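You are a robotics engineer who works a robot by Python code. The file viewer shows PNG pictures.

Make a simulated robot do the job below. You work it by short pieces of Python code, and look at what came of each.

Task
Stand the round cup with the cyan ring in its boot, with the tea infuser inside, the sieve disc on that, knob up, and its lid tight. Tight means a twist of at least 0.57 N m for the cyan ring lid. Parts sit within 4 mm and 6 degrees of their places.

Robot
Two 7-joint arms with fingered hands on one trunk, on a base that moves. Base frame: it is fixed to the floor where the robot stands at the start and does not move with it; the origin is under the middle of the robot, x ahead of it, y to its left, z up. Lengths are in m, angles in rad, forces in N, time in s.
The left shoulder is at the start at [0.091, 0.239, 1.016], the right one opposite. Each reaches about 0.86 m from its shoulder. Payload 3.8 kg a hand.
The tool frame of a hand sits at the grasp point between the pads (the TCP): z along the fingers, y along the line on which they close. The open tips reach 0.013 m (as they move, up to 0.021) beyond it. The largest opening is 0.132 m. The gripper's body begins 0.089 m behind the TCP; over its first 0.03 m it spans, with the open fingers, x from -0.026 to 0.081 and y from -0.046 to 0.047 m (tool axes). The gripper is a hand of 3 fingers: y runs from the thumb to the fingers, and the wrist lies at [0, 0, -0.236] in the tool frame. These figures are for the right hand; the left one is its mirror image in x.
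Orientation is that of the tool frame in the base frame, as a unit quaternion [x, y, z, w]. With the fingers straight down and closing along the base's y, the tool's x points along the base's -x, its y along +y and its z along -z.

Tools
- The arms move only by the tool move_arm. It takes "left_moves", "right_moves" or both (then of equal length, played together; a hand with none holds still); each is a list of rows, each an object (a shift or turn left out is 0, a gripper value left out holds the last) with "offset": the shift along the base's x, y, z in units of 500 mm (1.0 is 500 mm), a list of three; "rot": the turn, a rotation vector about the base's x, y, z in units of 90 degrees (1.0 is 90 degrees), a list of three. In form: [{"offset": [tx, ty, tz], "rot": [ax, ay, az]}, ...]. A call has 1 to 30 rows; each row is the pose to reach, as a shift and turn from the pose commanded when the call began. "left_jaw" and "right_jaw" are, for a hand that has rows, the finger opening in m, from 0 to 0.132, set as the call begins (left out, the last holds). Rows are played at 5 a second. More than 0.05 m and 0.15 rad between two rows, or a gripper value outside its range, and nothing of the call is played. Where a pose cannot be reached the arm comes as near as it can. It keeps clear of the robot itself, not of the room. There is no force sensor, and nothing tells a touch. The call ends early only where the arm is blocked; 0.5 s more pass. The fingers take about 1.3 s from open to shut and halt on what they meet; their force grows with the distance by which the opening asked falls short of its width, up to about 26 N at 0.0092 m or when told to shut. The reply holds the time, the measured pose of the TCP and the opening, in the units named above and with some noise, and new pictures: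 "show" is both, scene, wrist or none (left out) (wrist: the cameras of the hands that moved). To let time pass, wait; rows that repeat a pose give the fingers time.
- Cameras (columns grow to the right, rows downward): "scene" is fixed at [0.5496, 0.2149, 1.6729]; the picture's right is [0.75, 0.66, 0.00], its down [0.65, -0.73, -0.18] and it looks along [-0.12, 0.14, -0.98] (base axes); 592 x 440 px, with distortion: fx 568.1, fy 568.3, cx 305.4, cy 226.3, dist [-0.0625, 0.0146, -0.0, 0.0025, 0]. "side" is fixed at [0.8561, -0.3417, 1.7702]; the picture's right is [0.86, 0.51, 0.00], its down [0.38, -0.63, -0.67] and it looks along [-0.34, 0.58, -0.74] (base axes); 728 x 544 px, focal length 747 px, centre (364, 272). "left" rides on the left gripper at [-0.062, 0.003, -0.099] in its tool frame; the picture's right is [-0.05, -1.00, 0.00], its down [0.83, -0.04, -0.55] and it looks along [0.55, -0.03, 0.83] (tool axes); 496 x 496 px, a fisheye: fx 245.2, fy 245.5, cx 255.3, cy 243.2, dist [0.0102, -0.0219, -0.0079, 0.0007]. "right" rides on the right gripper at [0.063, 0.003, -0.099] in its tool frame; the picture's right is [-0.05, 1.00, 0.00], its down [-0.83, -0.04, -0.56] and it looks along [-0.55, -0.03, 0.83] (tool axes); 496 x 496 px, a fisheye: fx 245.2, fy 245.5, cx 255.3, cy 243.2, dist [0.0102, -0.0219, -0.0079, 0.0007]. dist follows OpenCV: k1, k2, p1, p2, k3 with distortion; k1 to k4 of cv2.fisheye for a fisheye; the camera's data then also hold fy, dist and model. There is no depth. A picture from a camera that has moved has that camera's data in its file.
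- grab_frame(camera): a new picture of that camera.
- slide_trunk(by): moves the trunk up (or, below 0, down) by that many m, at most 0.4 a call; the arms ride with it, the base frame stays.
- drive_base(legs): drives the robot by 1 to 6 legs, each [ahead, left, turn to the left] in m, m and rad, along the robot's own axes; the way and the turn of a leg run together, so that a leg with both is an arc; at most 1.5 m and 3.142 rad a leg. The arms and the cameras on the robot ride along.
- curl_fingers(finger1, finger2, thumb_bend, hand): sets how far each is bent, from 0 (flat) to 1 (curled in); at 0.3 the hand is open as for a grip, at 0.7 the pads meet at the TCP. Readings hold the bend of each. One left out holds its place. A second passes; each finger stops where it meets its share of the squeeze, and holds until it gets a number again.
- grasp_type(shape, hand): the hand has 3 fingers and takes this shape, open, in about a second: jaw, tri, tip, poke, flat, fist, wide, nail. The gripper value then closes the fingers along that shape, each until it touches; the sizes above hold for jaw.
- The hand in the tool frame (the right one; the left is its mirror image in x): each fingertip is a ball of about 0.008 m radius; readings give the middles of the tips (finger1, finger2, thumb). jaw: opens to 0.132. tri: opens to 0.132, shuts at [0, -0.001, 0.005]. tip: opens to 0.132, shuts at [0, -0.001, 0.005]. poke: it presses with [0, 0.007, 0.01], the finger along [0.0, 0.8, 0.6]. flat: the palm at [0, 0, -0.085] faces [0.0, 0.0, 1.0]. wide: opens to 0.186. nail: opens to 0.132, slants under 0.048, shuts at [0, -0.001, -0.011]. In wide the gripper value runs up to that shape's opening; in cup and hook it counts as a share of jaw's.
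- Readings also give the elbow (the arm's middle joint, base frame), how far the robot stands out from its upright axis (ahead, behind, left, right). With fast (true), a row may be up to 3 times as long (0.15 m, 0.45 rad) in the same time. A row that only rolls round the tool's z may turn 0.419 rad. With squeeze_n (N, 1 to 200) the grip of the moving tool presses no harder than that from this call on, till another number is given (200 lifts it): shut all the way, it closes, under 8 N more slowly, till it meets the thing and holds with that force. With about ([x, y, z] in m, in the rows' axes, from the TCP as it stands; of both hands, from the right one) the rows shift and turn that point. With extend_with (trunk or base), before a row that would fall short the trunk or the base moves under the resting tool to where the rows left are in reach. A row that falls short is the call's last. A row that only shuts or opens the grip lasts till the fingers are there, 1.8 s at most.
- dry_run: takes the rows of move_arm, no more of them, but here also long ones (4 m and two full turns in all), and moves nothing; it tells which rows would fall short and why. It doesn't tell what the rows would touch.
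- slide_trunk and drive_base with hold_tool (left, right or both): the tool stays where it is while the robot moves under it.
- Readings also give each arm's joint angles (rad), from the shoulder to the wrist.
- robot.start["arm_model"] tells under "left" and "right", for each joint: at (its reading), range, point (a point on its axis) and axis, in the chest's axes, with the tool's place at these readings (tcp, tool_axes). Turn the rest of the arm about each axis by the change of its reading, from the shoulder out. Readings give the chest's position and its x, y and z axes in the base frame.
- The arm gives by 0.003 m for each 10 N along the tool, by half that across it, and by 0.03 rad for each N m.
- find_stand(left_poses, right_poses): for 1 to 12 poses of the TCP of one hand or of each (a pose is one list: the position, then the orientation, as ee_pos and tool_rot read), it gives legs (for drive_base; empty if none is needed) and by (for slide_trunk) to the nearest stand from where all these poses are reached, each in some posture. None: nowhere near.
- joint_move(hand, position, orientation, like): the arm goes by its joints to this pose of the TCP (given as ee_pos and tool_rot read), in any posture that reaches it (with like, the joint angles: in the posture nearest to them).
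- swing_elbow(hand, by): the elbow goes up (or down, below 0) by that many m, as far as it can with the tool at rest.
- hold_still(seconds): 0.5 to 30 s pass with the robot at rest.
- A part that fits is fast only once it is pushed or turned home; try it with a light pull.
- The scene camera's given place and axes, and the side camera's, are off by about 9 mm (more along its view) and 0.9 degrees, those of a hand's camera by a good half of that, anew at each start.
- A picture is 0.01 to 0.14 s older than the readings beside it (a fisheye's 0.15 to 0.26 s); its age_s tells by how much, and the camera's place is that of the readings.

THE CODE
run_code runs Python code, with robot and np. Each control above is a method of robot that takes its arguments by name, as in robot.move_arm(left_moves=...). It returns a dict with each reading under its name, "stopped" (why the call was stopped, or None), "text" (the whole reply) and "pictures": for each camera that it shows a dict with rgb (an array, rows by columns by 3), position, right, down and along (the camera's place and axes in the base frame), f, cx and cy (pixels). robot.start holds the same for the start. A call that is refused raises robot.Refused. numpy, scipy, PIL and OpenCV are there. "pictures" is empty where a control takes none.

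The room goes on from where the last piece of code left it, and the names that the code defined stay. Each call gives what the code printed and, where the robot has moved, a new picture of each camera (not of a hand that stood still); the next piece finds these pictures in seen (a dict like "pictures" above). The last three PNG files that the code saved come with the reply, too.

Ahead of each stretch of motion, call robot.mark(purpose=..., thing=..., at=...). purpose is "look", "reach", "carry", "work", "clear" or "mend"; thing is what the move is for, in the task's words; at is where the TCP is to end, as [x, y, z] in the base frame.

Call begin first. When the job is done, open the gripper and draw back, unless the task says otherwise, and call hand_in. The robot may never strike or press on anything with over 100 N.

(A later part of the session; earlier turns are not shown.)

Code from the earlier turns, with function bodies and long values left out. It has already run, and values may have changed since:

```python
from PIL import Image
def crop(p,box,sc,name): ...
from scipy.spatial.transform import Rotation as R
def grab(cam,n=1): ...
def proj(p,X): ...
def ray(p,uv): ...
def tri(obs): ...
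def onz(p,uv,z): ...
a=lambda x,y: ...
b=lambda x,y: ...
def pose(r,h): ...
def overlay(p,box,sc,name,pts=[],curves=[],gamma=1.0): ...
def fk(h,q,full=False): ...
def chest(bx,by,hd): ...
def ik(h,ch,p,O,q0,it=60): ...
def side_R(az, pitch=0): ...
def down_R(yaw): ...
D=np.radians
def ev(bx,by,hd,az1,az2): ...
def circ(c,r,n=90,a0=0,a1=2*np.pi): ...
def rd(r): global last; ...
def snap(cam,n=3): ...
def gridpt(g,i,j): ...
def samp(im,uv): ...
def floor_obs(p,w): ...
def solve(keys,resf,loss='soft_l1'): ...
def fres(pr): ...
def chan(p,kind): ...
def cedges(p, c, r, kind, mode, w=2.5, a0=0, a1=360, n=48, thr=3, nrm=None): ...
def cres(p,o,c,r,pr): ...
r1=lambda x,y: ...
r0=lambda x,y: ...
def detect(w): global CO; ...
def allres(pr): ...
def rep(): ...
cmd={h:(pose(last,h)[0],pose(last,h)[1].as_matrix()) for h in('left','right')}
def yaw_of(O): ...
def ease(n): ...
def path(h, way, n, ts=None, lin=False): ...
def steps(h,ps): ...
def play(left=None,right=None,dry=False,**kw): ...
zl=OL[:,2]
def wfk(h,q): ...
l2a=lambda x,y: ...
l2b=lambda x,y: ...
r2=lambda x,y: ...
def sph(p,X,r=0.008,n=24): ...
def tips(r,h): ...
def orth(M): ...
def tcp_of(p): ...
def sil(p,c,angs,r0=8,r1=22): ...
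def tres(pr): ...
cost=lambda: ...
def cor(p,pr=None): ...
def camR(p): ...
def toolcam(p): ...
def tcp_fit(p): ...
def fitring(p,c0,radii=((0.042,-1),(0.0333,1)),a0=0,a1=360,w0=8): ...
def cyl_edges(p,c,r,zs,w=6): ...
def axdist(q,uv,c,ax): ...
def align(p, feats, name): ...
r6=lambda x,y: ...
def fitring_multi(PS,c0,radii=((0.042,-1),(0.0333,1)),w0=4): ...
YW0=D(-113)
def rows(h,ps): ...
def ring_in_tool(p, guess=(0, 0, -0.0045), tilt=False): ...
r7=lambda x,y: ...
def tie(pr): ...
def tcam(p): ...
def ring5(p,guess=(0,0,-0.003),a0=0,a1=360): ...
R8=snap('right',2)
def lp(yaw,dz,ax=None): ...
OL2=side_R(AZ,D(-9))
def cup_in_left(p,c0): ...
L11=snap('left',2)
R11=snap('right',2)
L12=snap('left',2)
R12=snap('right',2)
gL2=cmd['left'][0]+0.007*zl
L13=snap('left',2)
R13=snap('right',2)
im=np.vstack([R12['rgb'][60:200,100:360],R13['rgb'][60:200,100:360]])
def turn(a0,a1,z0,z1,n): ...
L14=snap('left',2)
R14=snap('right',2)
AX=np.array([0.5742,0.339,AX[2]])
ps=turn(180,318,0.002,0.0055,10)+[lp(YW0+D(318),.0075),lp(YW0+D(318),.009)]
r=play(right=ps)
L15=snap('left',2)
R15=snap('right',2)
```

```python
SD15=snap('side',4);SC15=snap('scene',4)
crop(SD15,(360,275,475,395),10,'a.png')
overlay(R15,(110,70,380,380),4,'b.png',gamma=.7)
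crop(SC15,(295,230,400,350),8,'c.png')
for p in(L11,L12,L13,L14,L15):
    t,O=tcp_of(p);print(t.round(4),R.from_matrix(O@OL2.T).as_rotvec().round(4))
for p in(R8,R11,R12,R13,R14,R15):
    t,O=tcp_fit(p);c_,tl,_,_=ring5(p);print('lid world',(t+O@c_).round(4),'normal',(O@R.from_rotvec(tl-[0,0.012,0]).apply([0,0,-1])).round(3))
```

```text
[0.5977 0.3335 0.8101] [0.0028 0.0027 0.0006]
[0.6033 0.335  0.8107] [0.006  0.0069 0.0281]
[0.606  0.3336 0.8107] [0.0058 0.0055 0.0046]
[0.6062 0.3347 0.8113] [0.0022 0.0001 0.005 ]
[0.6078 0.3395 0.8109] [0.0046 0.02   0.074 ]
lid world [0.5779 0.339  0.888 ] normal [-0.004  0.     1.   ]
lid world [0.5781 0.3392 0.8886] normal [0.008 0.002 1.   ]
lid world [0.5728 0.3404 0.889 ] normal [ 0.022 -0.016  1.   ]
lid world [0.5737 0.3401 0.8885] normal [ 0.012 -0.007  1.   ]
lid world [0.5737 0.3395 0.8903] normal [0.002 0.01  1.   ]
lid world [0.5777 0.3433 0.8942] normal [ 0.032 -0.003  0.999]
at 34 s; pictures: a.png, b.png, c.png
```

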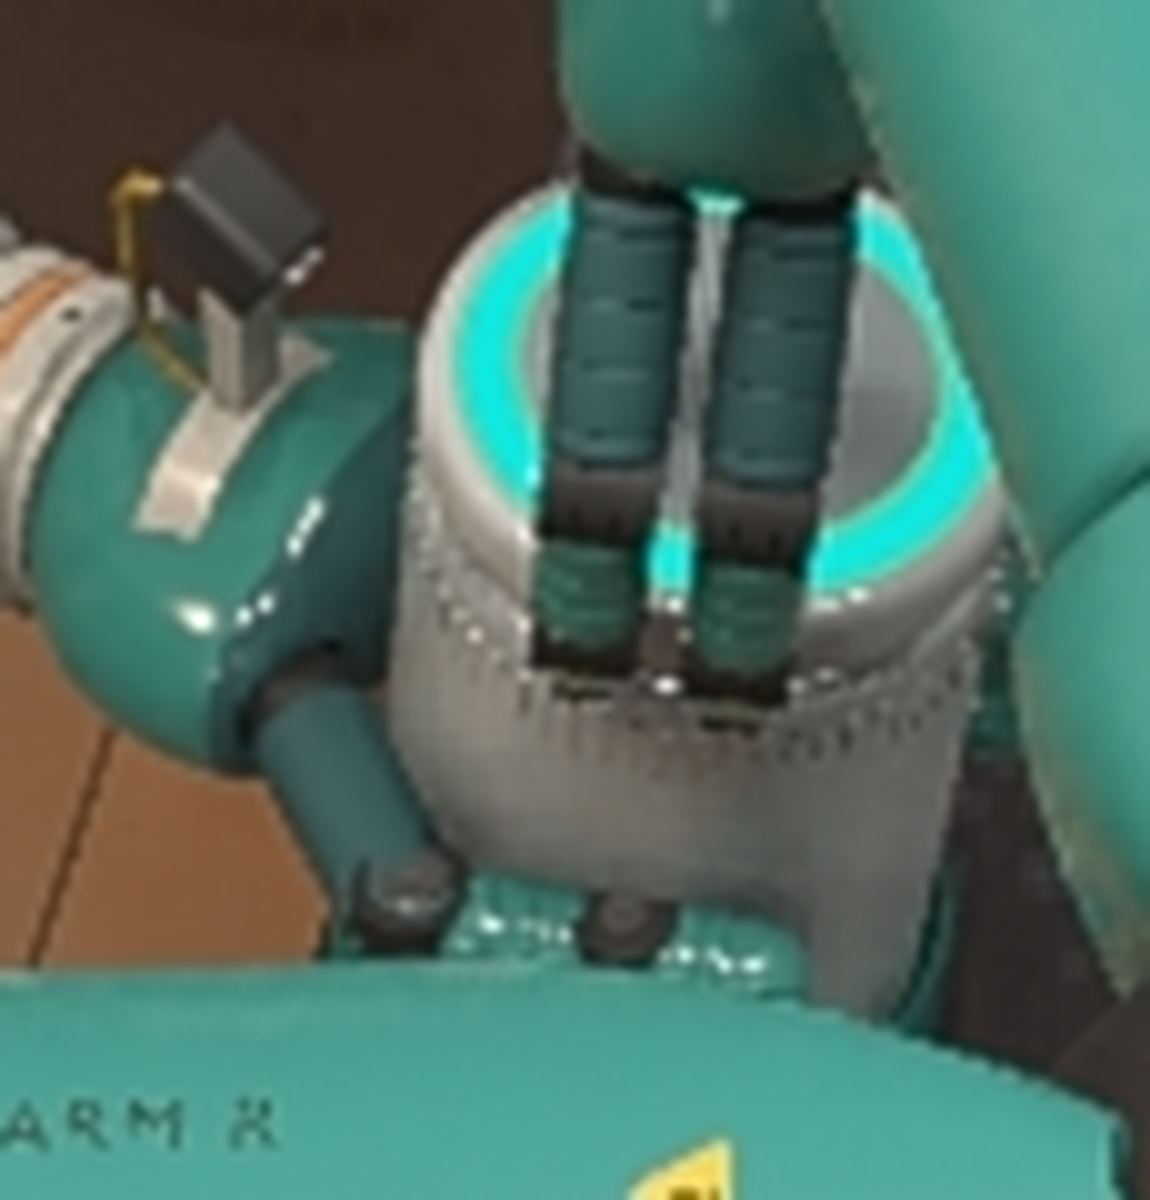

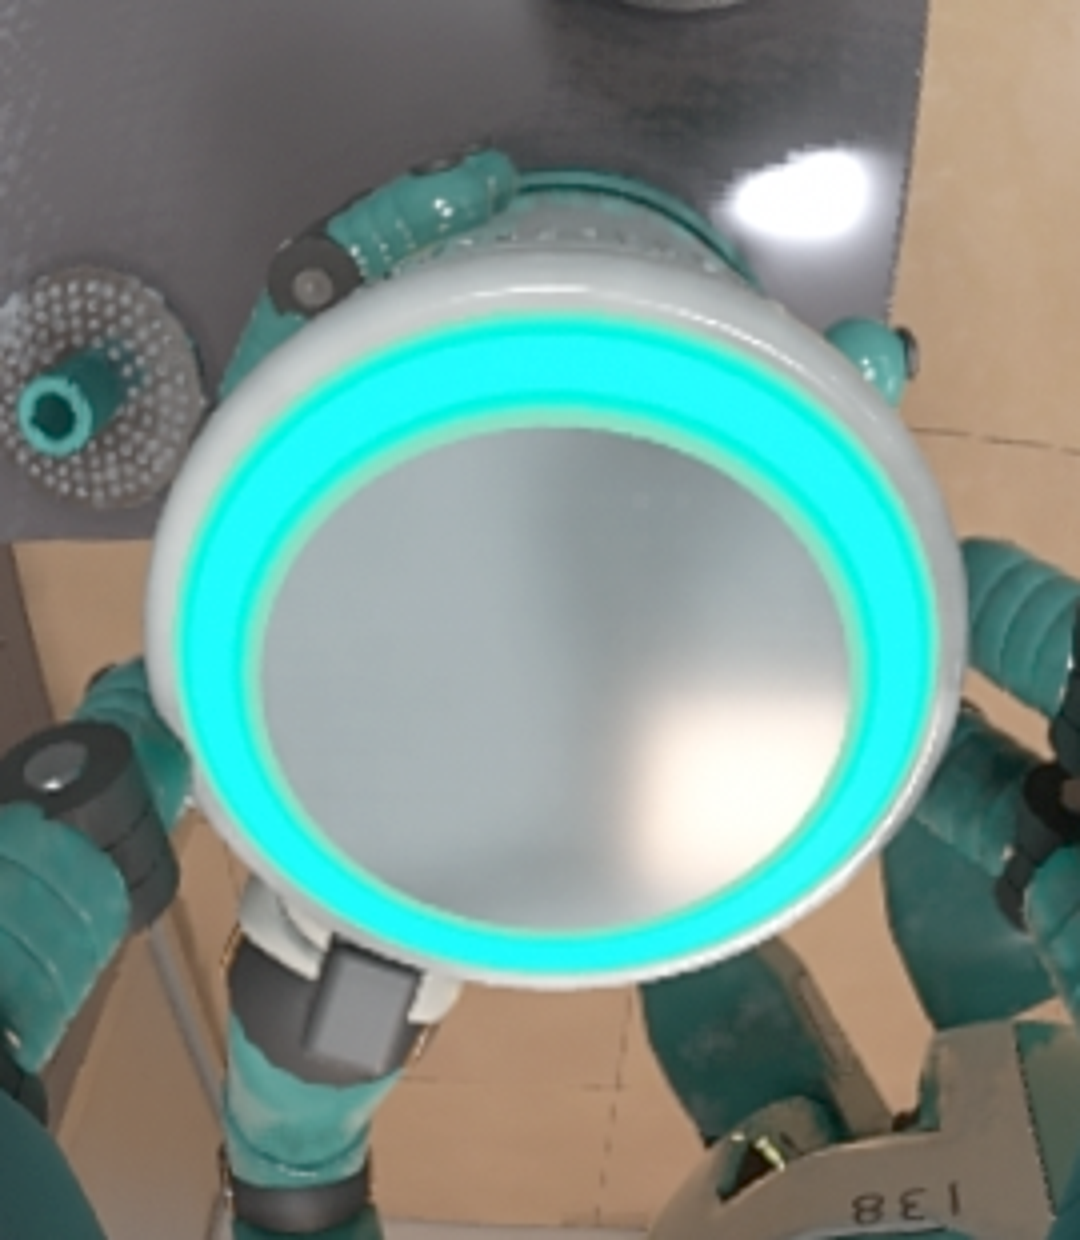

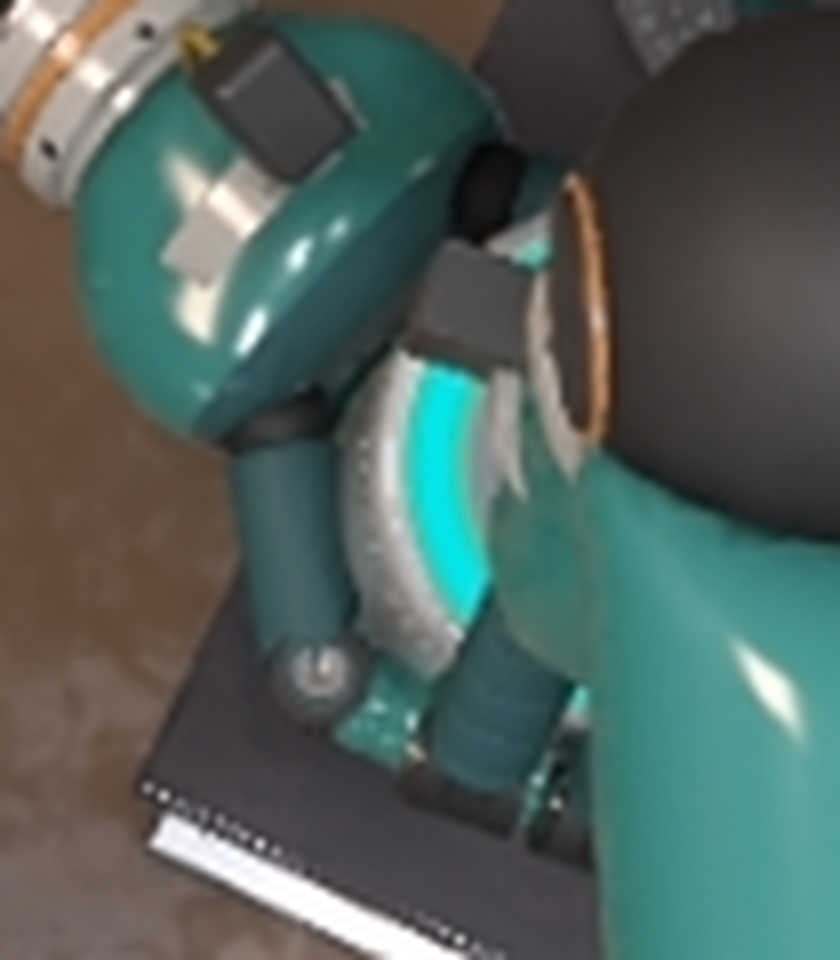

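```python
robot.mark(purpose='mend',thing='cyan ring lid',at=(AX+[0,0,.009]).tolist())
r=play(right=[lp(YW0+D(a_),.009) for a_ in(315,311,308)]);print(r['right_fingertips'])
L16=snap('left',2);R16=snap('right',2)
def lidw(p):
    t,O=tcp_fit(p);c_,tl,_,_=ring5(p);print('lid in tool',c_,tl,'world',(t+O@c_).round(4),'normal',(O@R.from_rotvec(tl-[0,0.012,0]).apply([0,0,-1])).round(3),'tcp err',(t-cmd['right'][0]).round(4),R.from_matrix(O@cmd['right'][1].T).as_rotvec().round(4))
lidw(R16)
Image.fromarray(np.vstack([L14['rgb'][:200,20:480],L16['rgb'][:200,20:480]])).resize((460*3,400*3),Image.BICUBIC).save('a.png')
SD16=snap('side',4);crop(SD16,(360,275,475,395),10,'b.png')
```

```text
t 35.3 stopped None
  left [0.6089 0.335  0.81  ] [ 0.039  0.654 -0.044  0.754] gap 0.0608 q [ 0.81  0.38 -0.72  1.93 -2.5   0.16 -1.77]
  right [0.5715 0.3368 0.8871] [ 0.992  0.127 -0.004  0.   ] gap 0.0785 q [ 2.08  1.1  -1.15  2.01  1.8  -1.68 -2.62]
   err left [2.1 0.9 0.4] [0.0032 0.0151 0.022 ]
   err right [-2.3  0.2 -3.2] [-0.001   0.0079 -0.0071]
[[0.0115, 0.0476, 0.0047], [-0.0127, 0.0472, 0.0048], [0.0001, -0.0548, 0.0044]]
lid in tool [ 0.0052 -0.003  -0.0069] [ 0.0116 -0.0218  0.    ] world [0.5781 0.3405 0.8941] normal [ 0.045 -0.002  0.999] tcp err [ 0.     -0.0003 -0.003 ] [-0.0009  0.0092 -0.0043]
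at 35 s; pictures: scene, right, left, side, a.png, b.png
```

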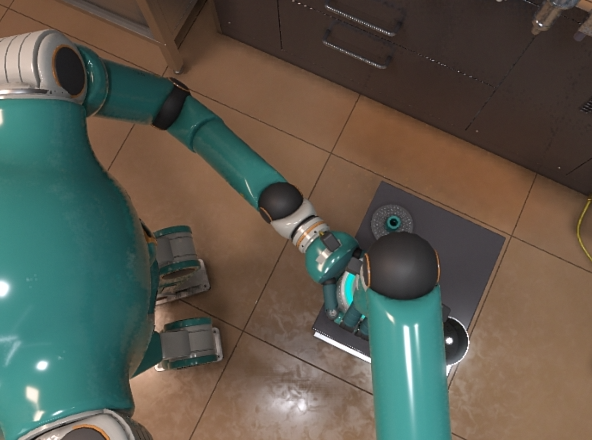

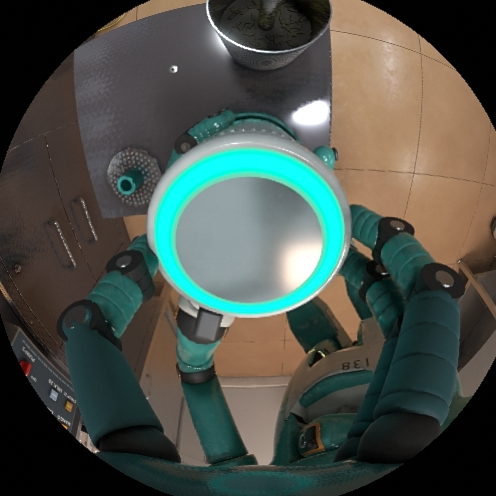

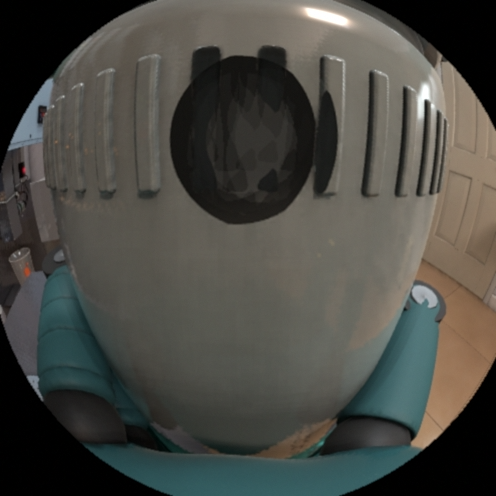

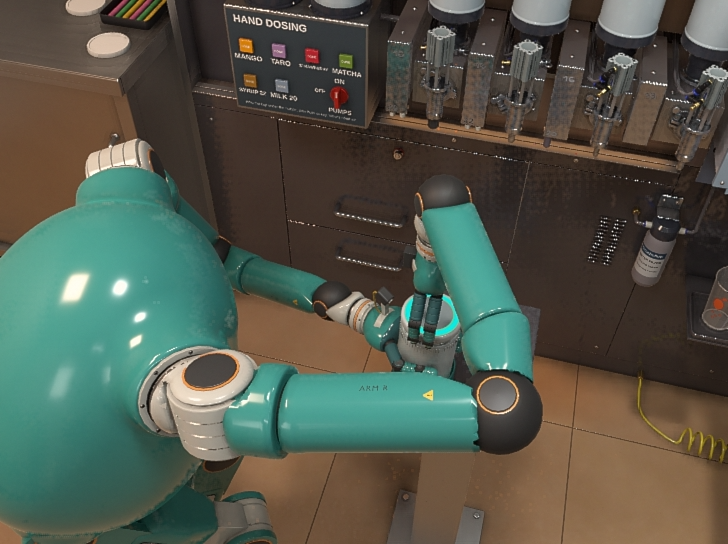

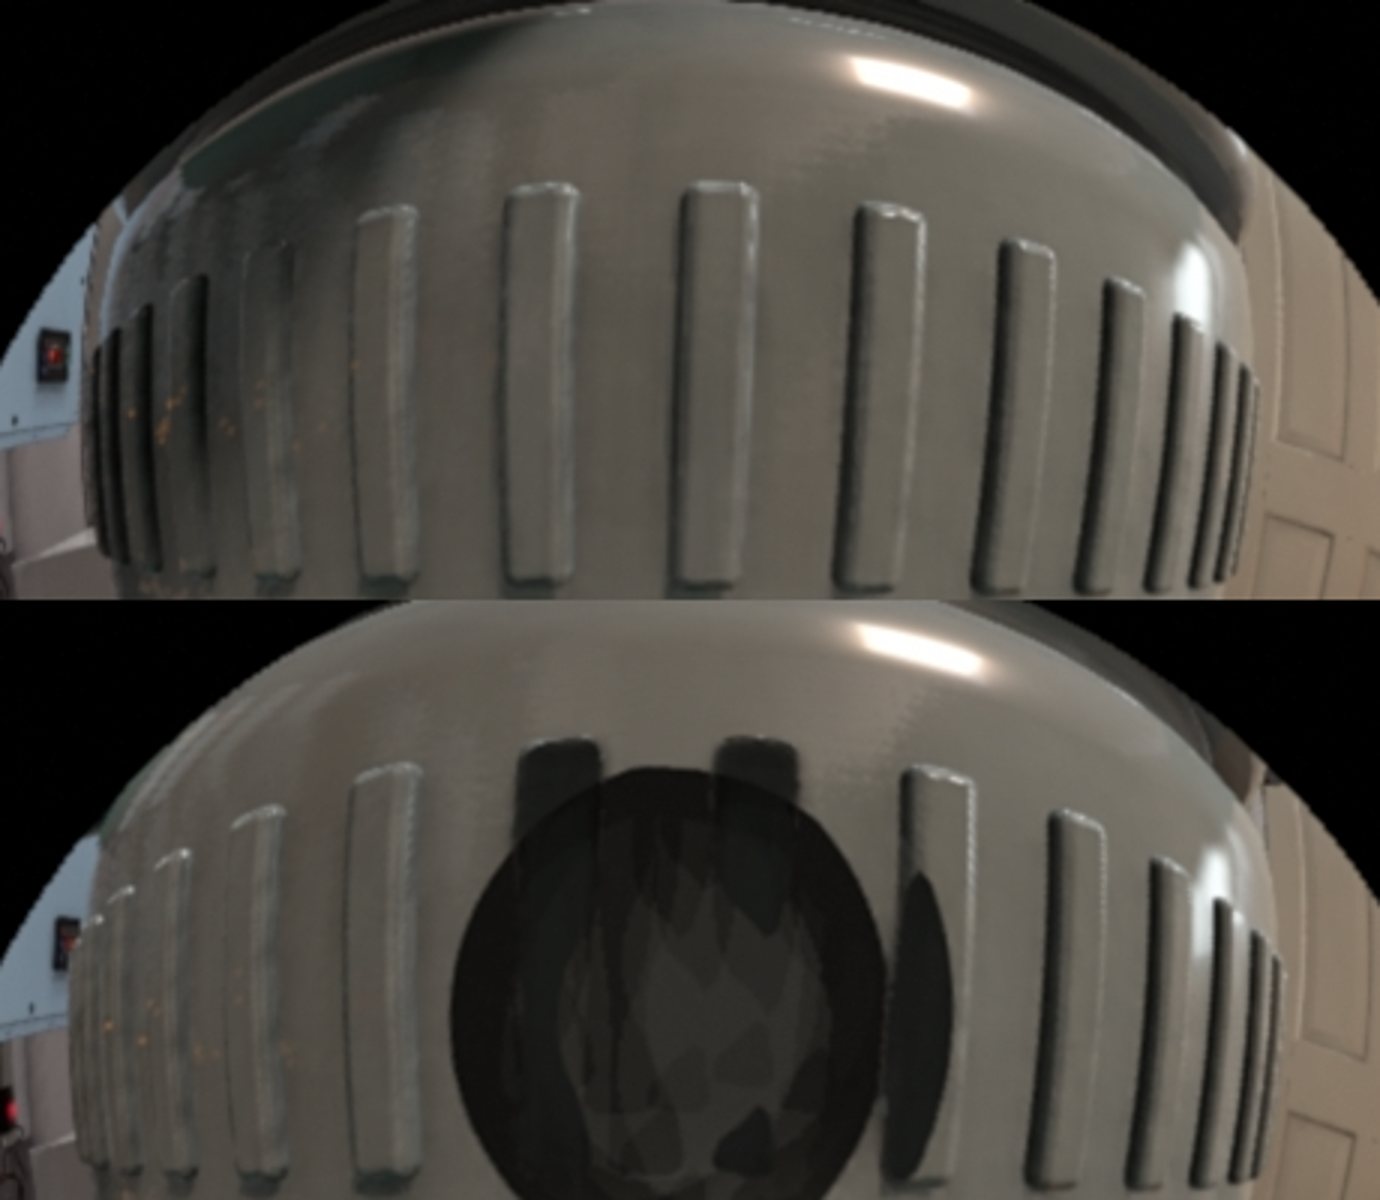

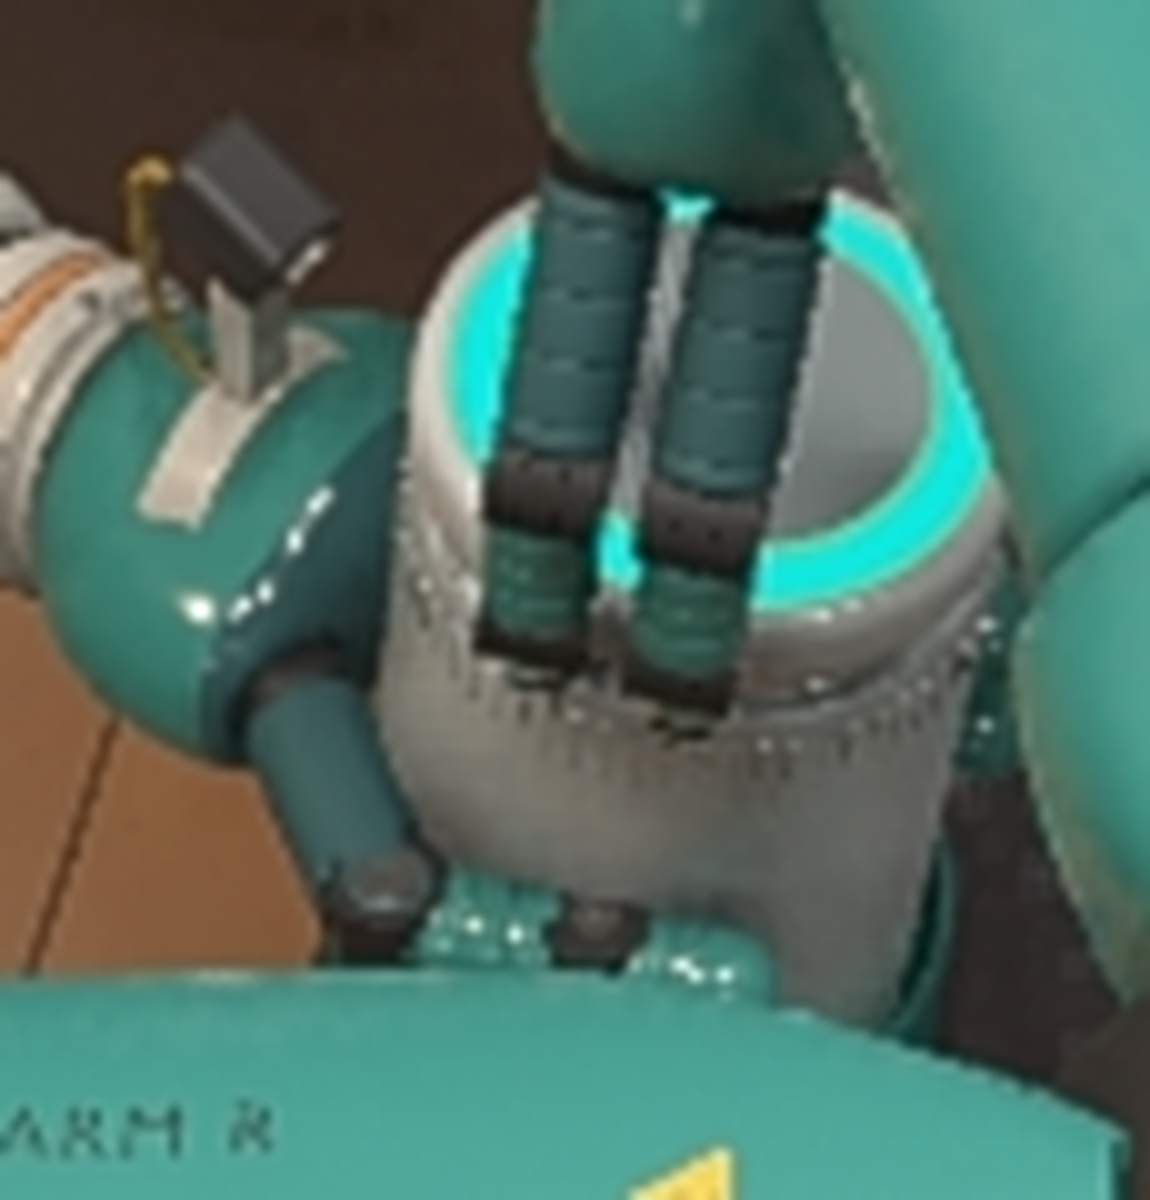

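```python
robot.mark(purpose='mend',thing='cyan ring lid',at=(AX+[0,0,.004]).tolist())
r=play(right=[lp(YW0+D(306),.006),lp(YW0+D(305),.0035)])
R17a=snap('right',1);lidw(R17a)
r=play(right=[cmd['right']],right_jaw=0.108)
R17=snap('right',2);L17=snap('left',2);lidw(R17)
Image.fromarray(np.vstack([L14['rgb'][:200,20:480],L17['rgb'][:200,20:480]])).resize((460*3,400*3),Image.BICUBIC).save('a.png')
SD17=snap('side',4);crop(SD17,(360,275,475,395),10,'b.png')
```

```text
t 36.0 stopped None
  left [0.6084 0.3346 0.8097] [ 0.047  0.653 -0.051  0.754] gap 0.0604 q [ 0.83  0.41 -0.74  1.92 -2.48  0.13 -1.76]
  right [0.5705 0.3363 0.8864] [ 0.994  0.109 -0.004 -0.002] gap 0.0785 q [ 2.08  1.1  -1.15  2.01  1.79 -1.68 -2.57]
   err left [1.6 0.5 0.1] [0.0062 0.0133 0.0009]
   err right [-3.2 -0.3  1.6] [0.0031 0.0084 0.009 ]
lid in tool [ 0.005  -0.0029 -0.0075] [ 0.0105 -0.0136  0.    ] world [0.5766 0.34   0.8943] normal [ 0.033 -0.006  0.999] tcp err [-0.0014 -0.0006  0.0021] [0.0017 0.0056 0.0088]
t 37.4 stopped None
  left [0.6065 0.3354 0.8092] [ 0.046  0.649 -0.052  0.758] gap 0.0599 q [ 0.84  0.42 -0.75  1.92 -2.47  0.1  -1.76]
  right [0.5747 0.3365 0.8844] [ 0.995  0.103  0.    -0.001] gap 0.1083 q [ 2.07  1.1  -1.16  2.01  1.78 -1.68 -2.57]
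   err left [-0.3  1.3 -0.4] [0.0026 0.0023 0.0007]
   err right [ 1.  -0.1 -0.4] [ 0.002   0.0002 -0.0031]
lid in tool [-0.0025 -0.0049 -0.0091] [0.0016 0.0142 0.    ] world [0.5709 0.3413 0.8934] normal [ 0.001 -0.005  1.   ] tcp err [ 0.0007  0.0004 -0.0005] [0.0027 0.0024 0.0009]
at 37 s; pictures: scene, right, side, a.png, b.png
```

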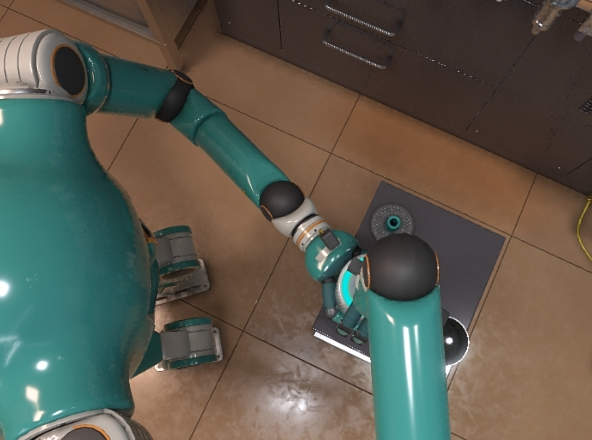

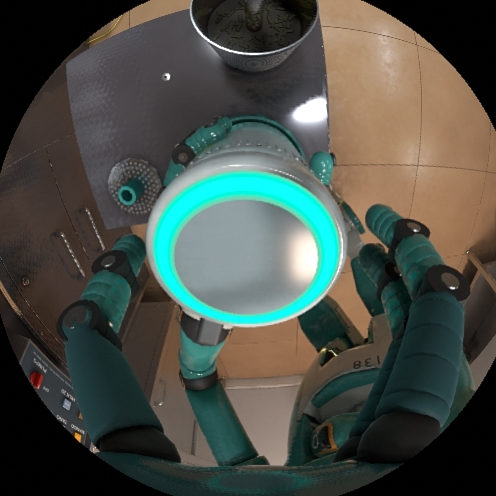

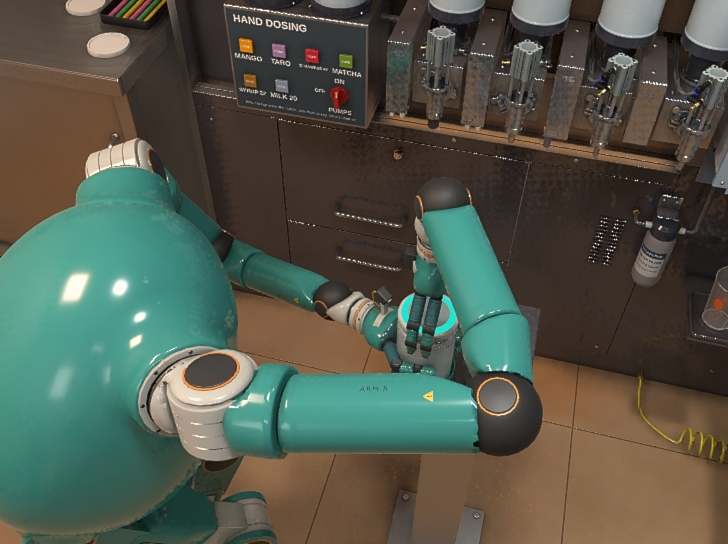

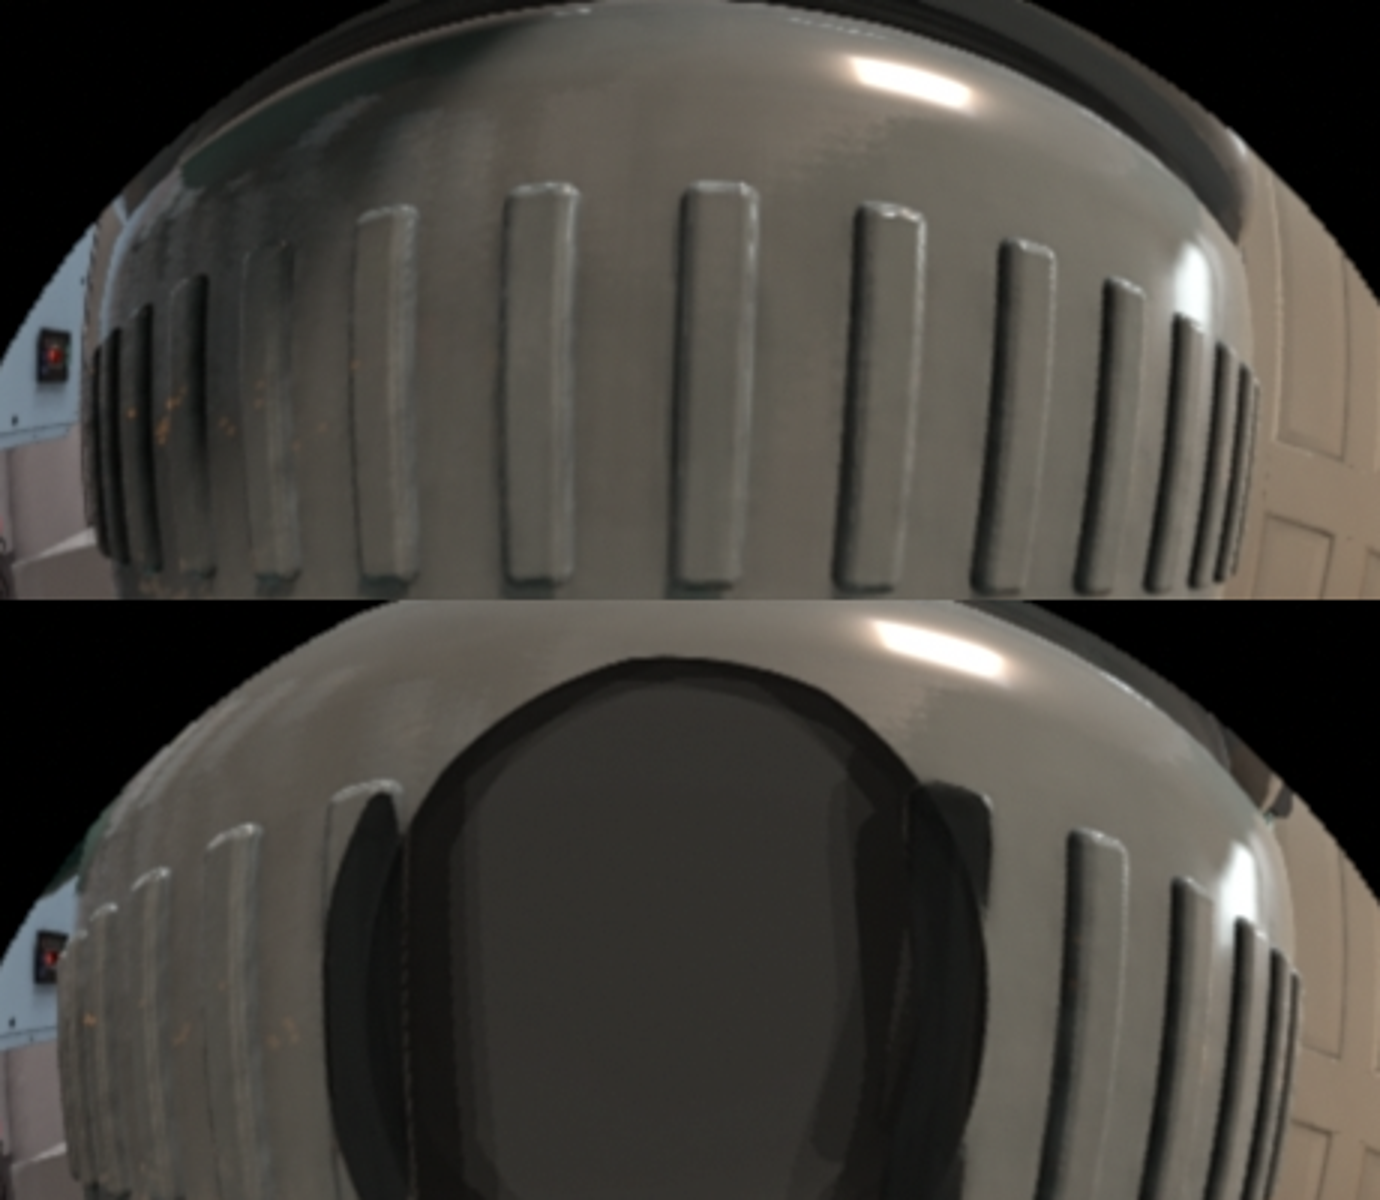

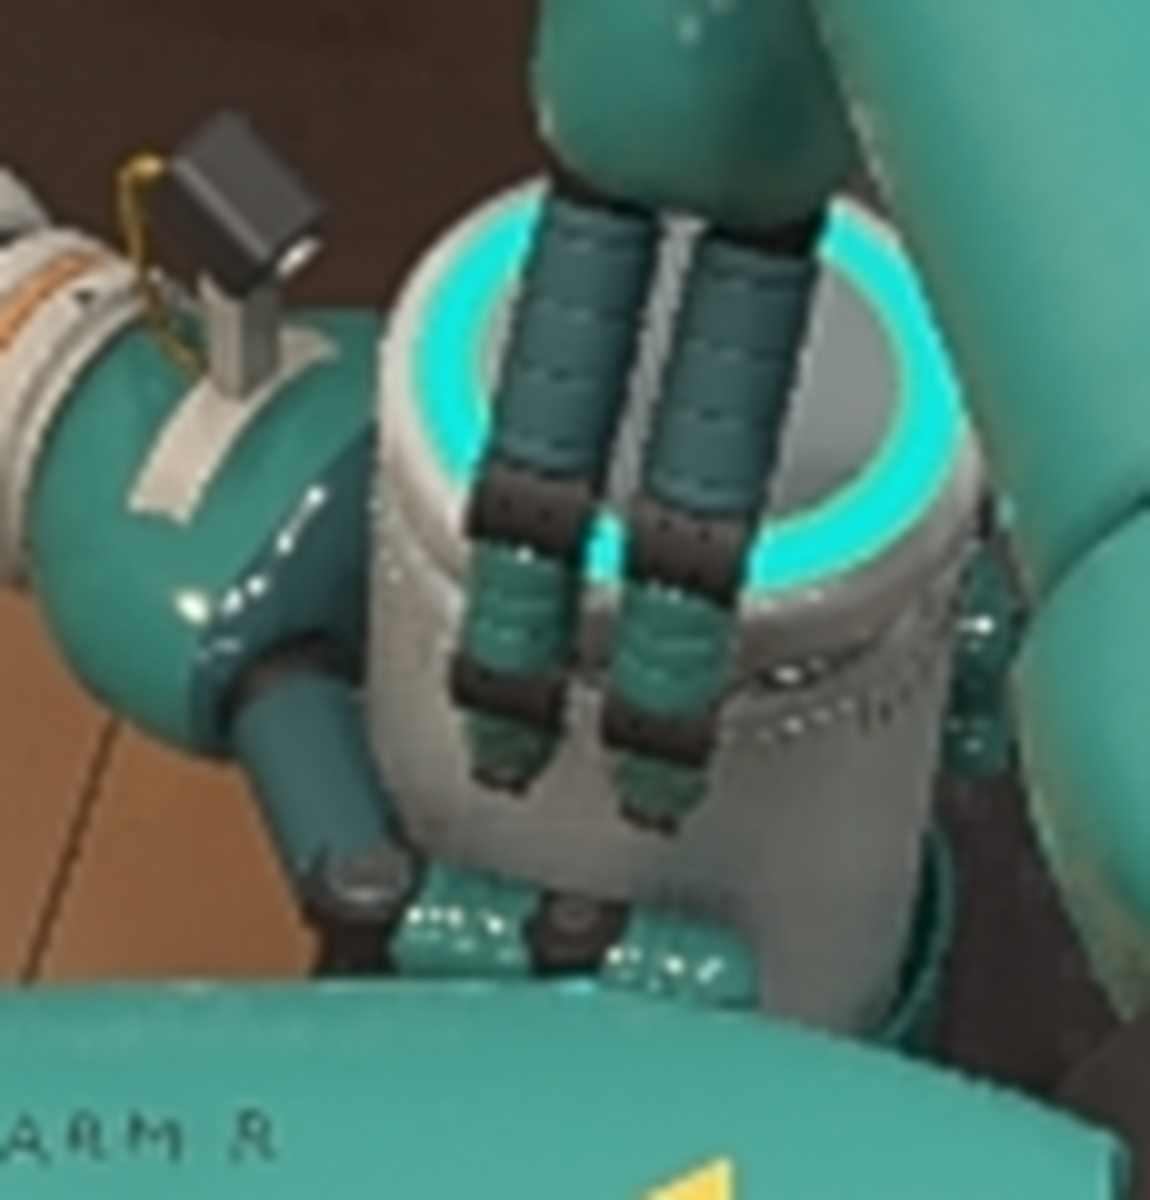

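```python
t,O=tcp_of(L17);q=cor(SD17)
for uv in[(291,236),(198,138)]:
    d=ray(q,(360+uv[0]/10-.5,275+uv[1]/10-.5))[0];n=O[:,1];s_=((t+O@[0,0.003,0]-q['position'])@n)/(d@n);X=q['position']+s_*d
    print(X.round(4),(O.T@(X-t)).round(4),'from axis',np.linalg.norm(X[:2]-[0.5709,0.3413]).round(4))
print('cup centre in left tool',(O.T@(np.array([0.5709,0.3413,0.806])-t)).round(4))
crop(R14,(340,110,470,240),8,'a.png');crop(R13,(30,70,180,210),8,'b.png')
for p,Lp,uvs in((R14,L14,[(393,165),(393,196)]),):
    pass
```

```text
[0.4917 0.3535 0.865 ] [-0.0715  0.003  -0.1058] from axis 0.0801
[0.4725 0.3561 0.8752] [-0.0845  0.003  -0.1234] from axis 0.0995
cup centre in left tool [-0.0008  0.0018 -0.0357]
at 37 s; pictures: a.png, b.png
```

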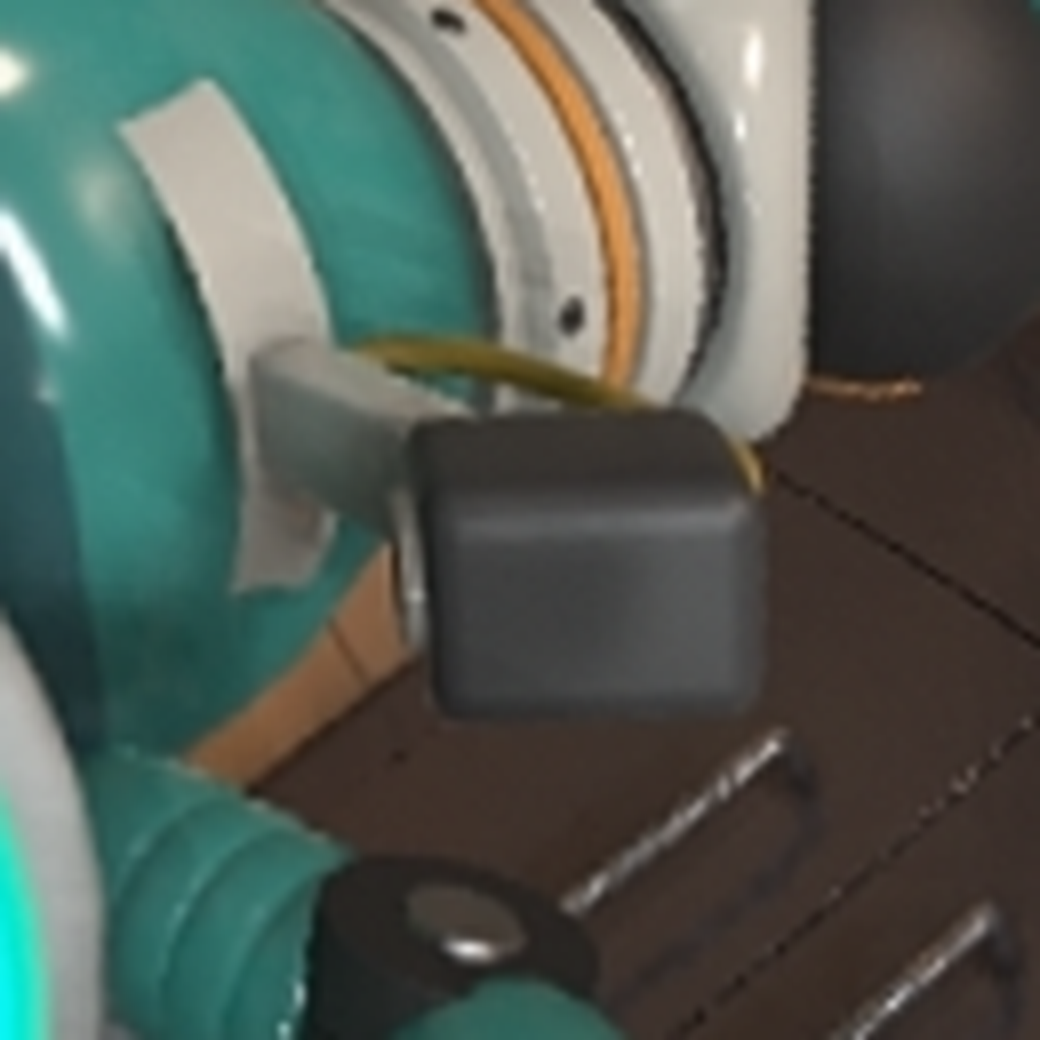

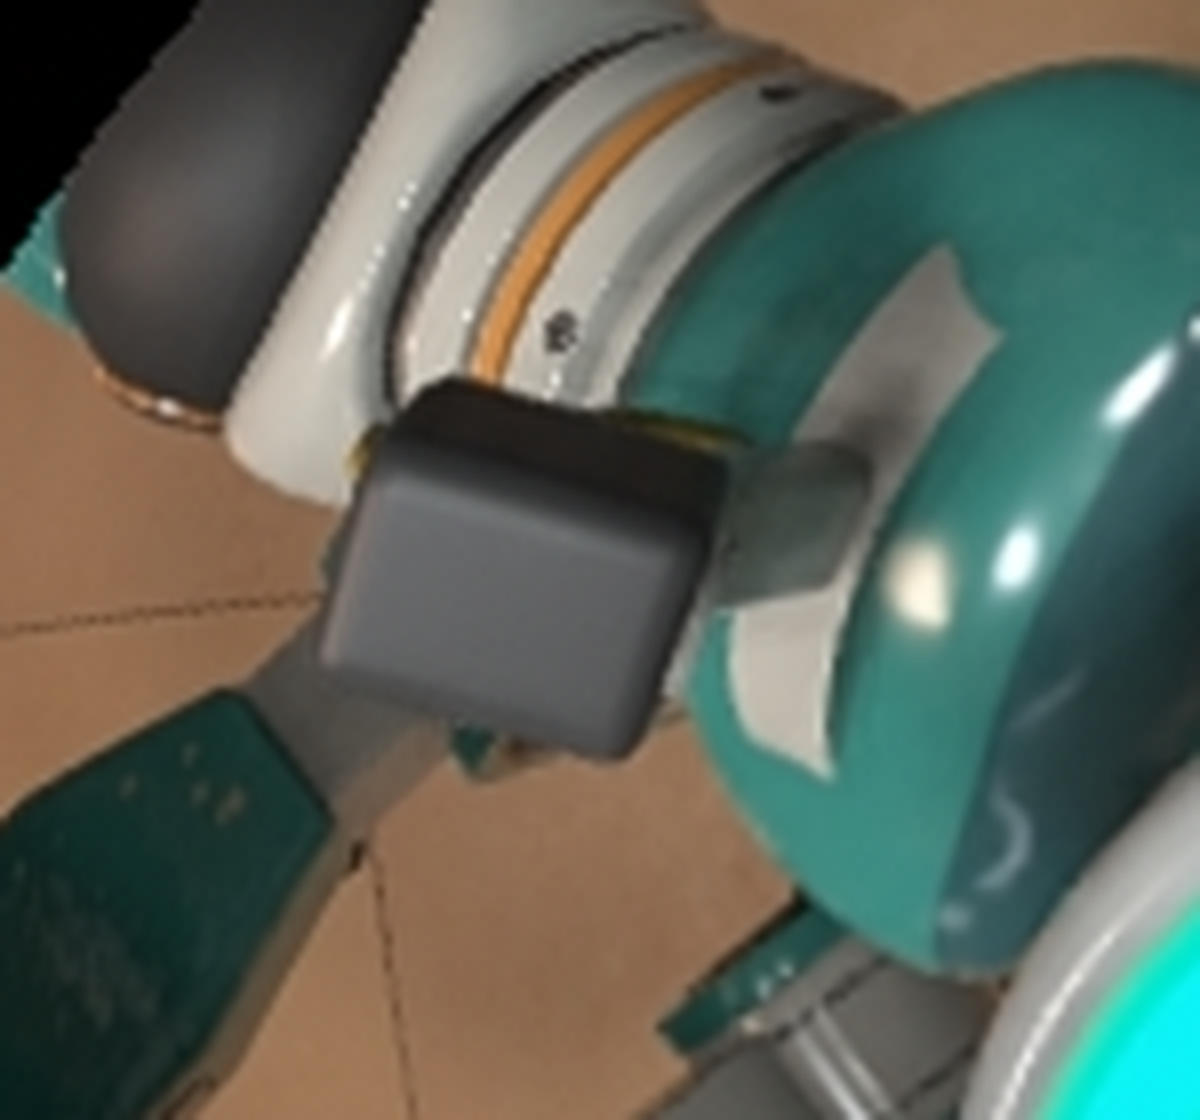

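```python
LIN=np.array([0.0005,-0.0018,0.]);AX0=AX.copy();AX=np.array([0.5704,0.341,0.8883])
robot.mark(purpose='reach',thing='cyan ring lid',at=AX.tolist())
p0=cmd['right'][0].copy();ps=[]
for s in ease(12):
    p,O=lp(YW0+D(305-200*s),0.003*np.sin(np.pi*s));w=min(1,s/.25)
    ps.append((p+(1-w)*(p0-lp(YW0+D(305),0)[0]),O))
print(steps('right',ps))
r=play(right=ps)
R18=snap('right',2);lidw(R18)
```

```text
(np.float64(0.003), 0.388)
Traceback (most recent call last):
  File "code45", line 9, in <module>
    r=play(right=ps)
  File "code13", line 30, in play
    r=robot.move_arm(**k)
Refused: row 3 steps farther than a row can; nothing moved
at 37 s; pictures: scene, side
```

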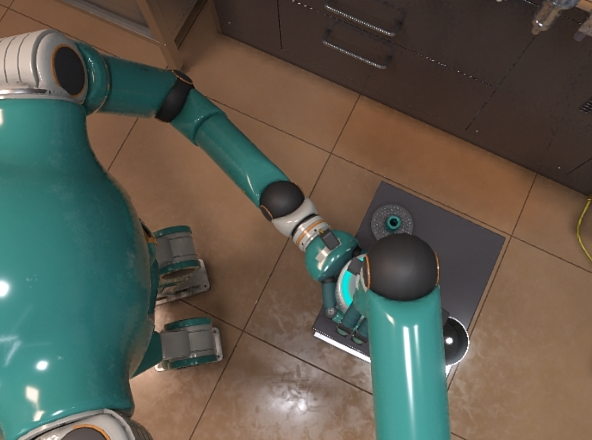

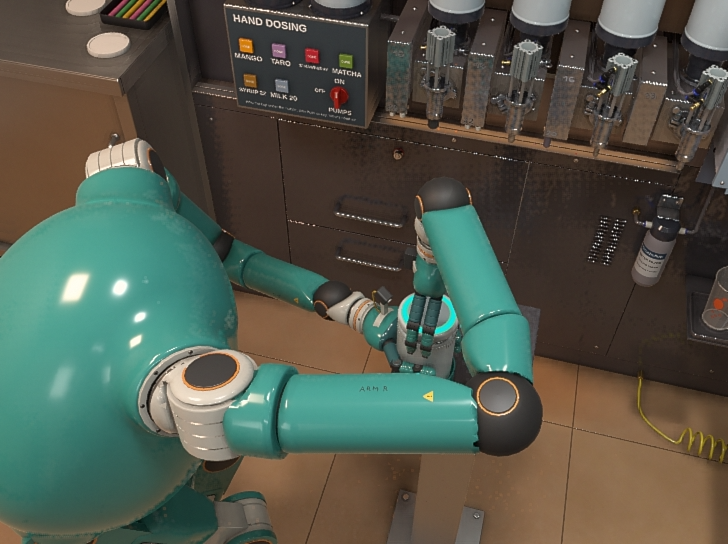

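```python
angs=[301,293,279,259,237,215,193,171,149,129,114,105]
ps=[lp(YW0+D(a_),0) for a_ in angs];ps[0]=((ps[0][0]+p0)/2,ps[0][1])
print(steps('right',ps))
r=play(right=ps)
R18=snap('right',2);lidw(R18)
```

```text
(np.float64(0.003), 0.384)
t 40.2 stopped None
  left [0.6064 0.3351 0.8093] [ 0.046  0.648 -0.052  0.759] gap 0.0599 q [ 0.84  0.42 -0.75  1.92 -2.49  0.1  -1.74]
  right [0.5714 0.3422 0.8885] [ 0.07   0.998 -0.001 -0.001] gap 0.1083 q [ 2.3   1.12 -1.44  1.99  1.88 -1.52  0.87]
   err left [-0.4  1.  -0.3] [ 0.0024 -0.0005  0.0007]
   err right [ 0.3 -0.5  0.2] [-0.0019  0.0021 -0.0004]
lid in tool [ 0.0021 -0.0031 -0.006 ] [0.0041 0.025  0.    ] world [0.5697 0.3406 0.8923] normal [0.014 0.006 1.   ] tcp err [ 0.001   0.0006 -0.002 ] [-0.0035  0.0007 -0.0005]
at 40 s; pictures: scene, right, side
```

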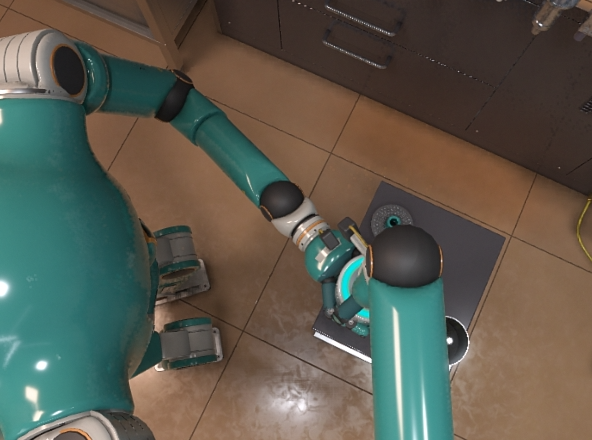

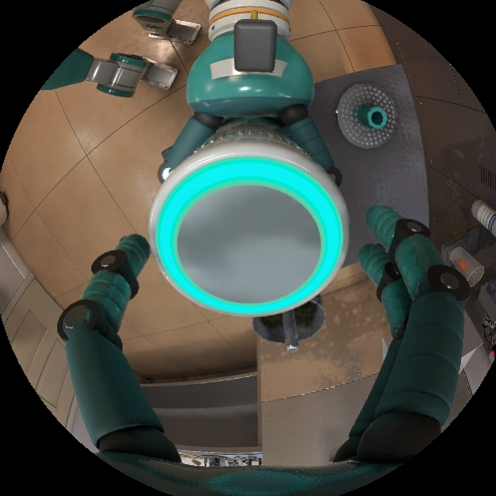

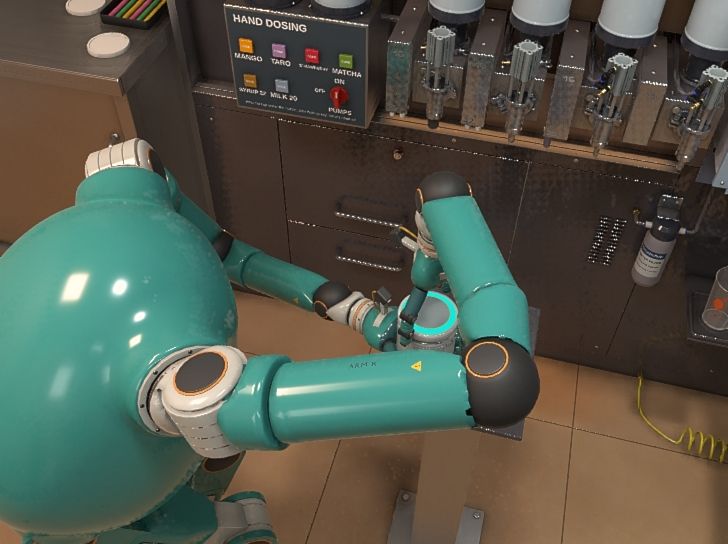

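```python
r=play(right=[cmd['right']],right_jaw=0.0);print(r['right_fingertips'])
R19=snap('right',1);lidw(R19)
LIN=np.array([0.001,-0.0022,0.]);AX=np.array([0.5697,0.3406,0.8883])
robot.mark(purpose='work',thing='cyan ring lid',at=(AX+[0,0,.001]).tolist())
r=play(right=turn(105,155,0,0.0008,6));print(r['right_fingertips'])
R20=snap('right',2);lidw(R20)
```

```text
t 42.1 stopped None
  left [0.6063 0.3353 0.8095] [ 0.045  0.649 -0.053  0.758] gap 0.0599 q [ 0.84  0.42 -0.75  1.92 -2.48  0.1  -1.74]
  right [0.5715 0.3418 0.8887] [ 0.069  0.998 -0.002 -0.001] gap 0.0821 q [ 2.3   1.13 -1.44  1.99  1.87 -1.52  0.87]
   err left [-0.5  1.2 -0.1] [-0.0002  0.0025  0.0005]
   err right [ 0.4 -0.9  0.4] [-0.0038  0.0023  0.0016]
[[0.0122, 0.0489, 0.0058], [-0.0117, 0.0494, 0.0056], [0.0, -0.0534, 0.004]]
lid in tool [ 0.0023 -0.0025 -0.006 ] [0.0075 0.0226 0.    ] world [0.569  0.3417 0.8926] normal [0.013 0.009 1.   ] tcp err [ 0.0004  0.0012 -0.0017] [-0.0027  0.0018  0.0017]
t 43.6 stopped None
  left [0.6081 0.3408 0.8083] [ 0.022  0.656 -0.024  0.754] gap 0.0621 q [ 0.76  0.33 -0.67  1.94 -2.56  0.19 -1.78]
  right [0.5686 0.3431 0.8887] [-0.324  0.946 -0.001  0.   ] gap 0.0809 q [ 2.24  1.11 -1.36  1.99  1.85 -1.56  0.1 ]
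   err left [ 1.3  6.7 -1.3] [0.0036 0.0181 0.0745]
   err right [-0.4  0.2 -0.4] [-0.0019 -0.0007 -0.0731]
[[0.0121, 0.049, 0.005], [-0.0117, 0.0494, 0.0056], [0.0, -0.0534, 0.004]]
lid in tool [-0.0029 -0.0017 -0.0054] [0.0052 0.0339 0.    ] world [0.5733 0.344  0.8943] normal [0.015 0.016 1.   ] tcp err [ 0.001   0.0006 -0.0002] [ 0.0013  0.0009 -0.0728]
at 44 s; pictures: scene, right, left, side
```

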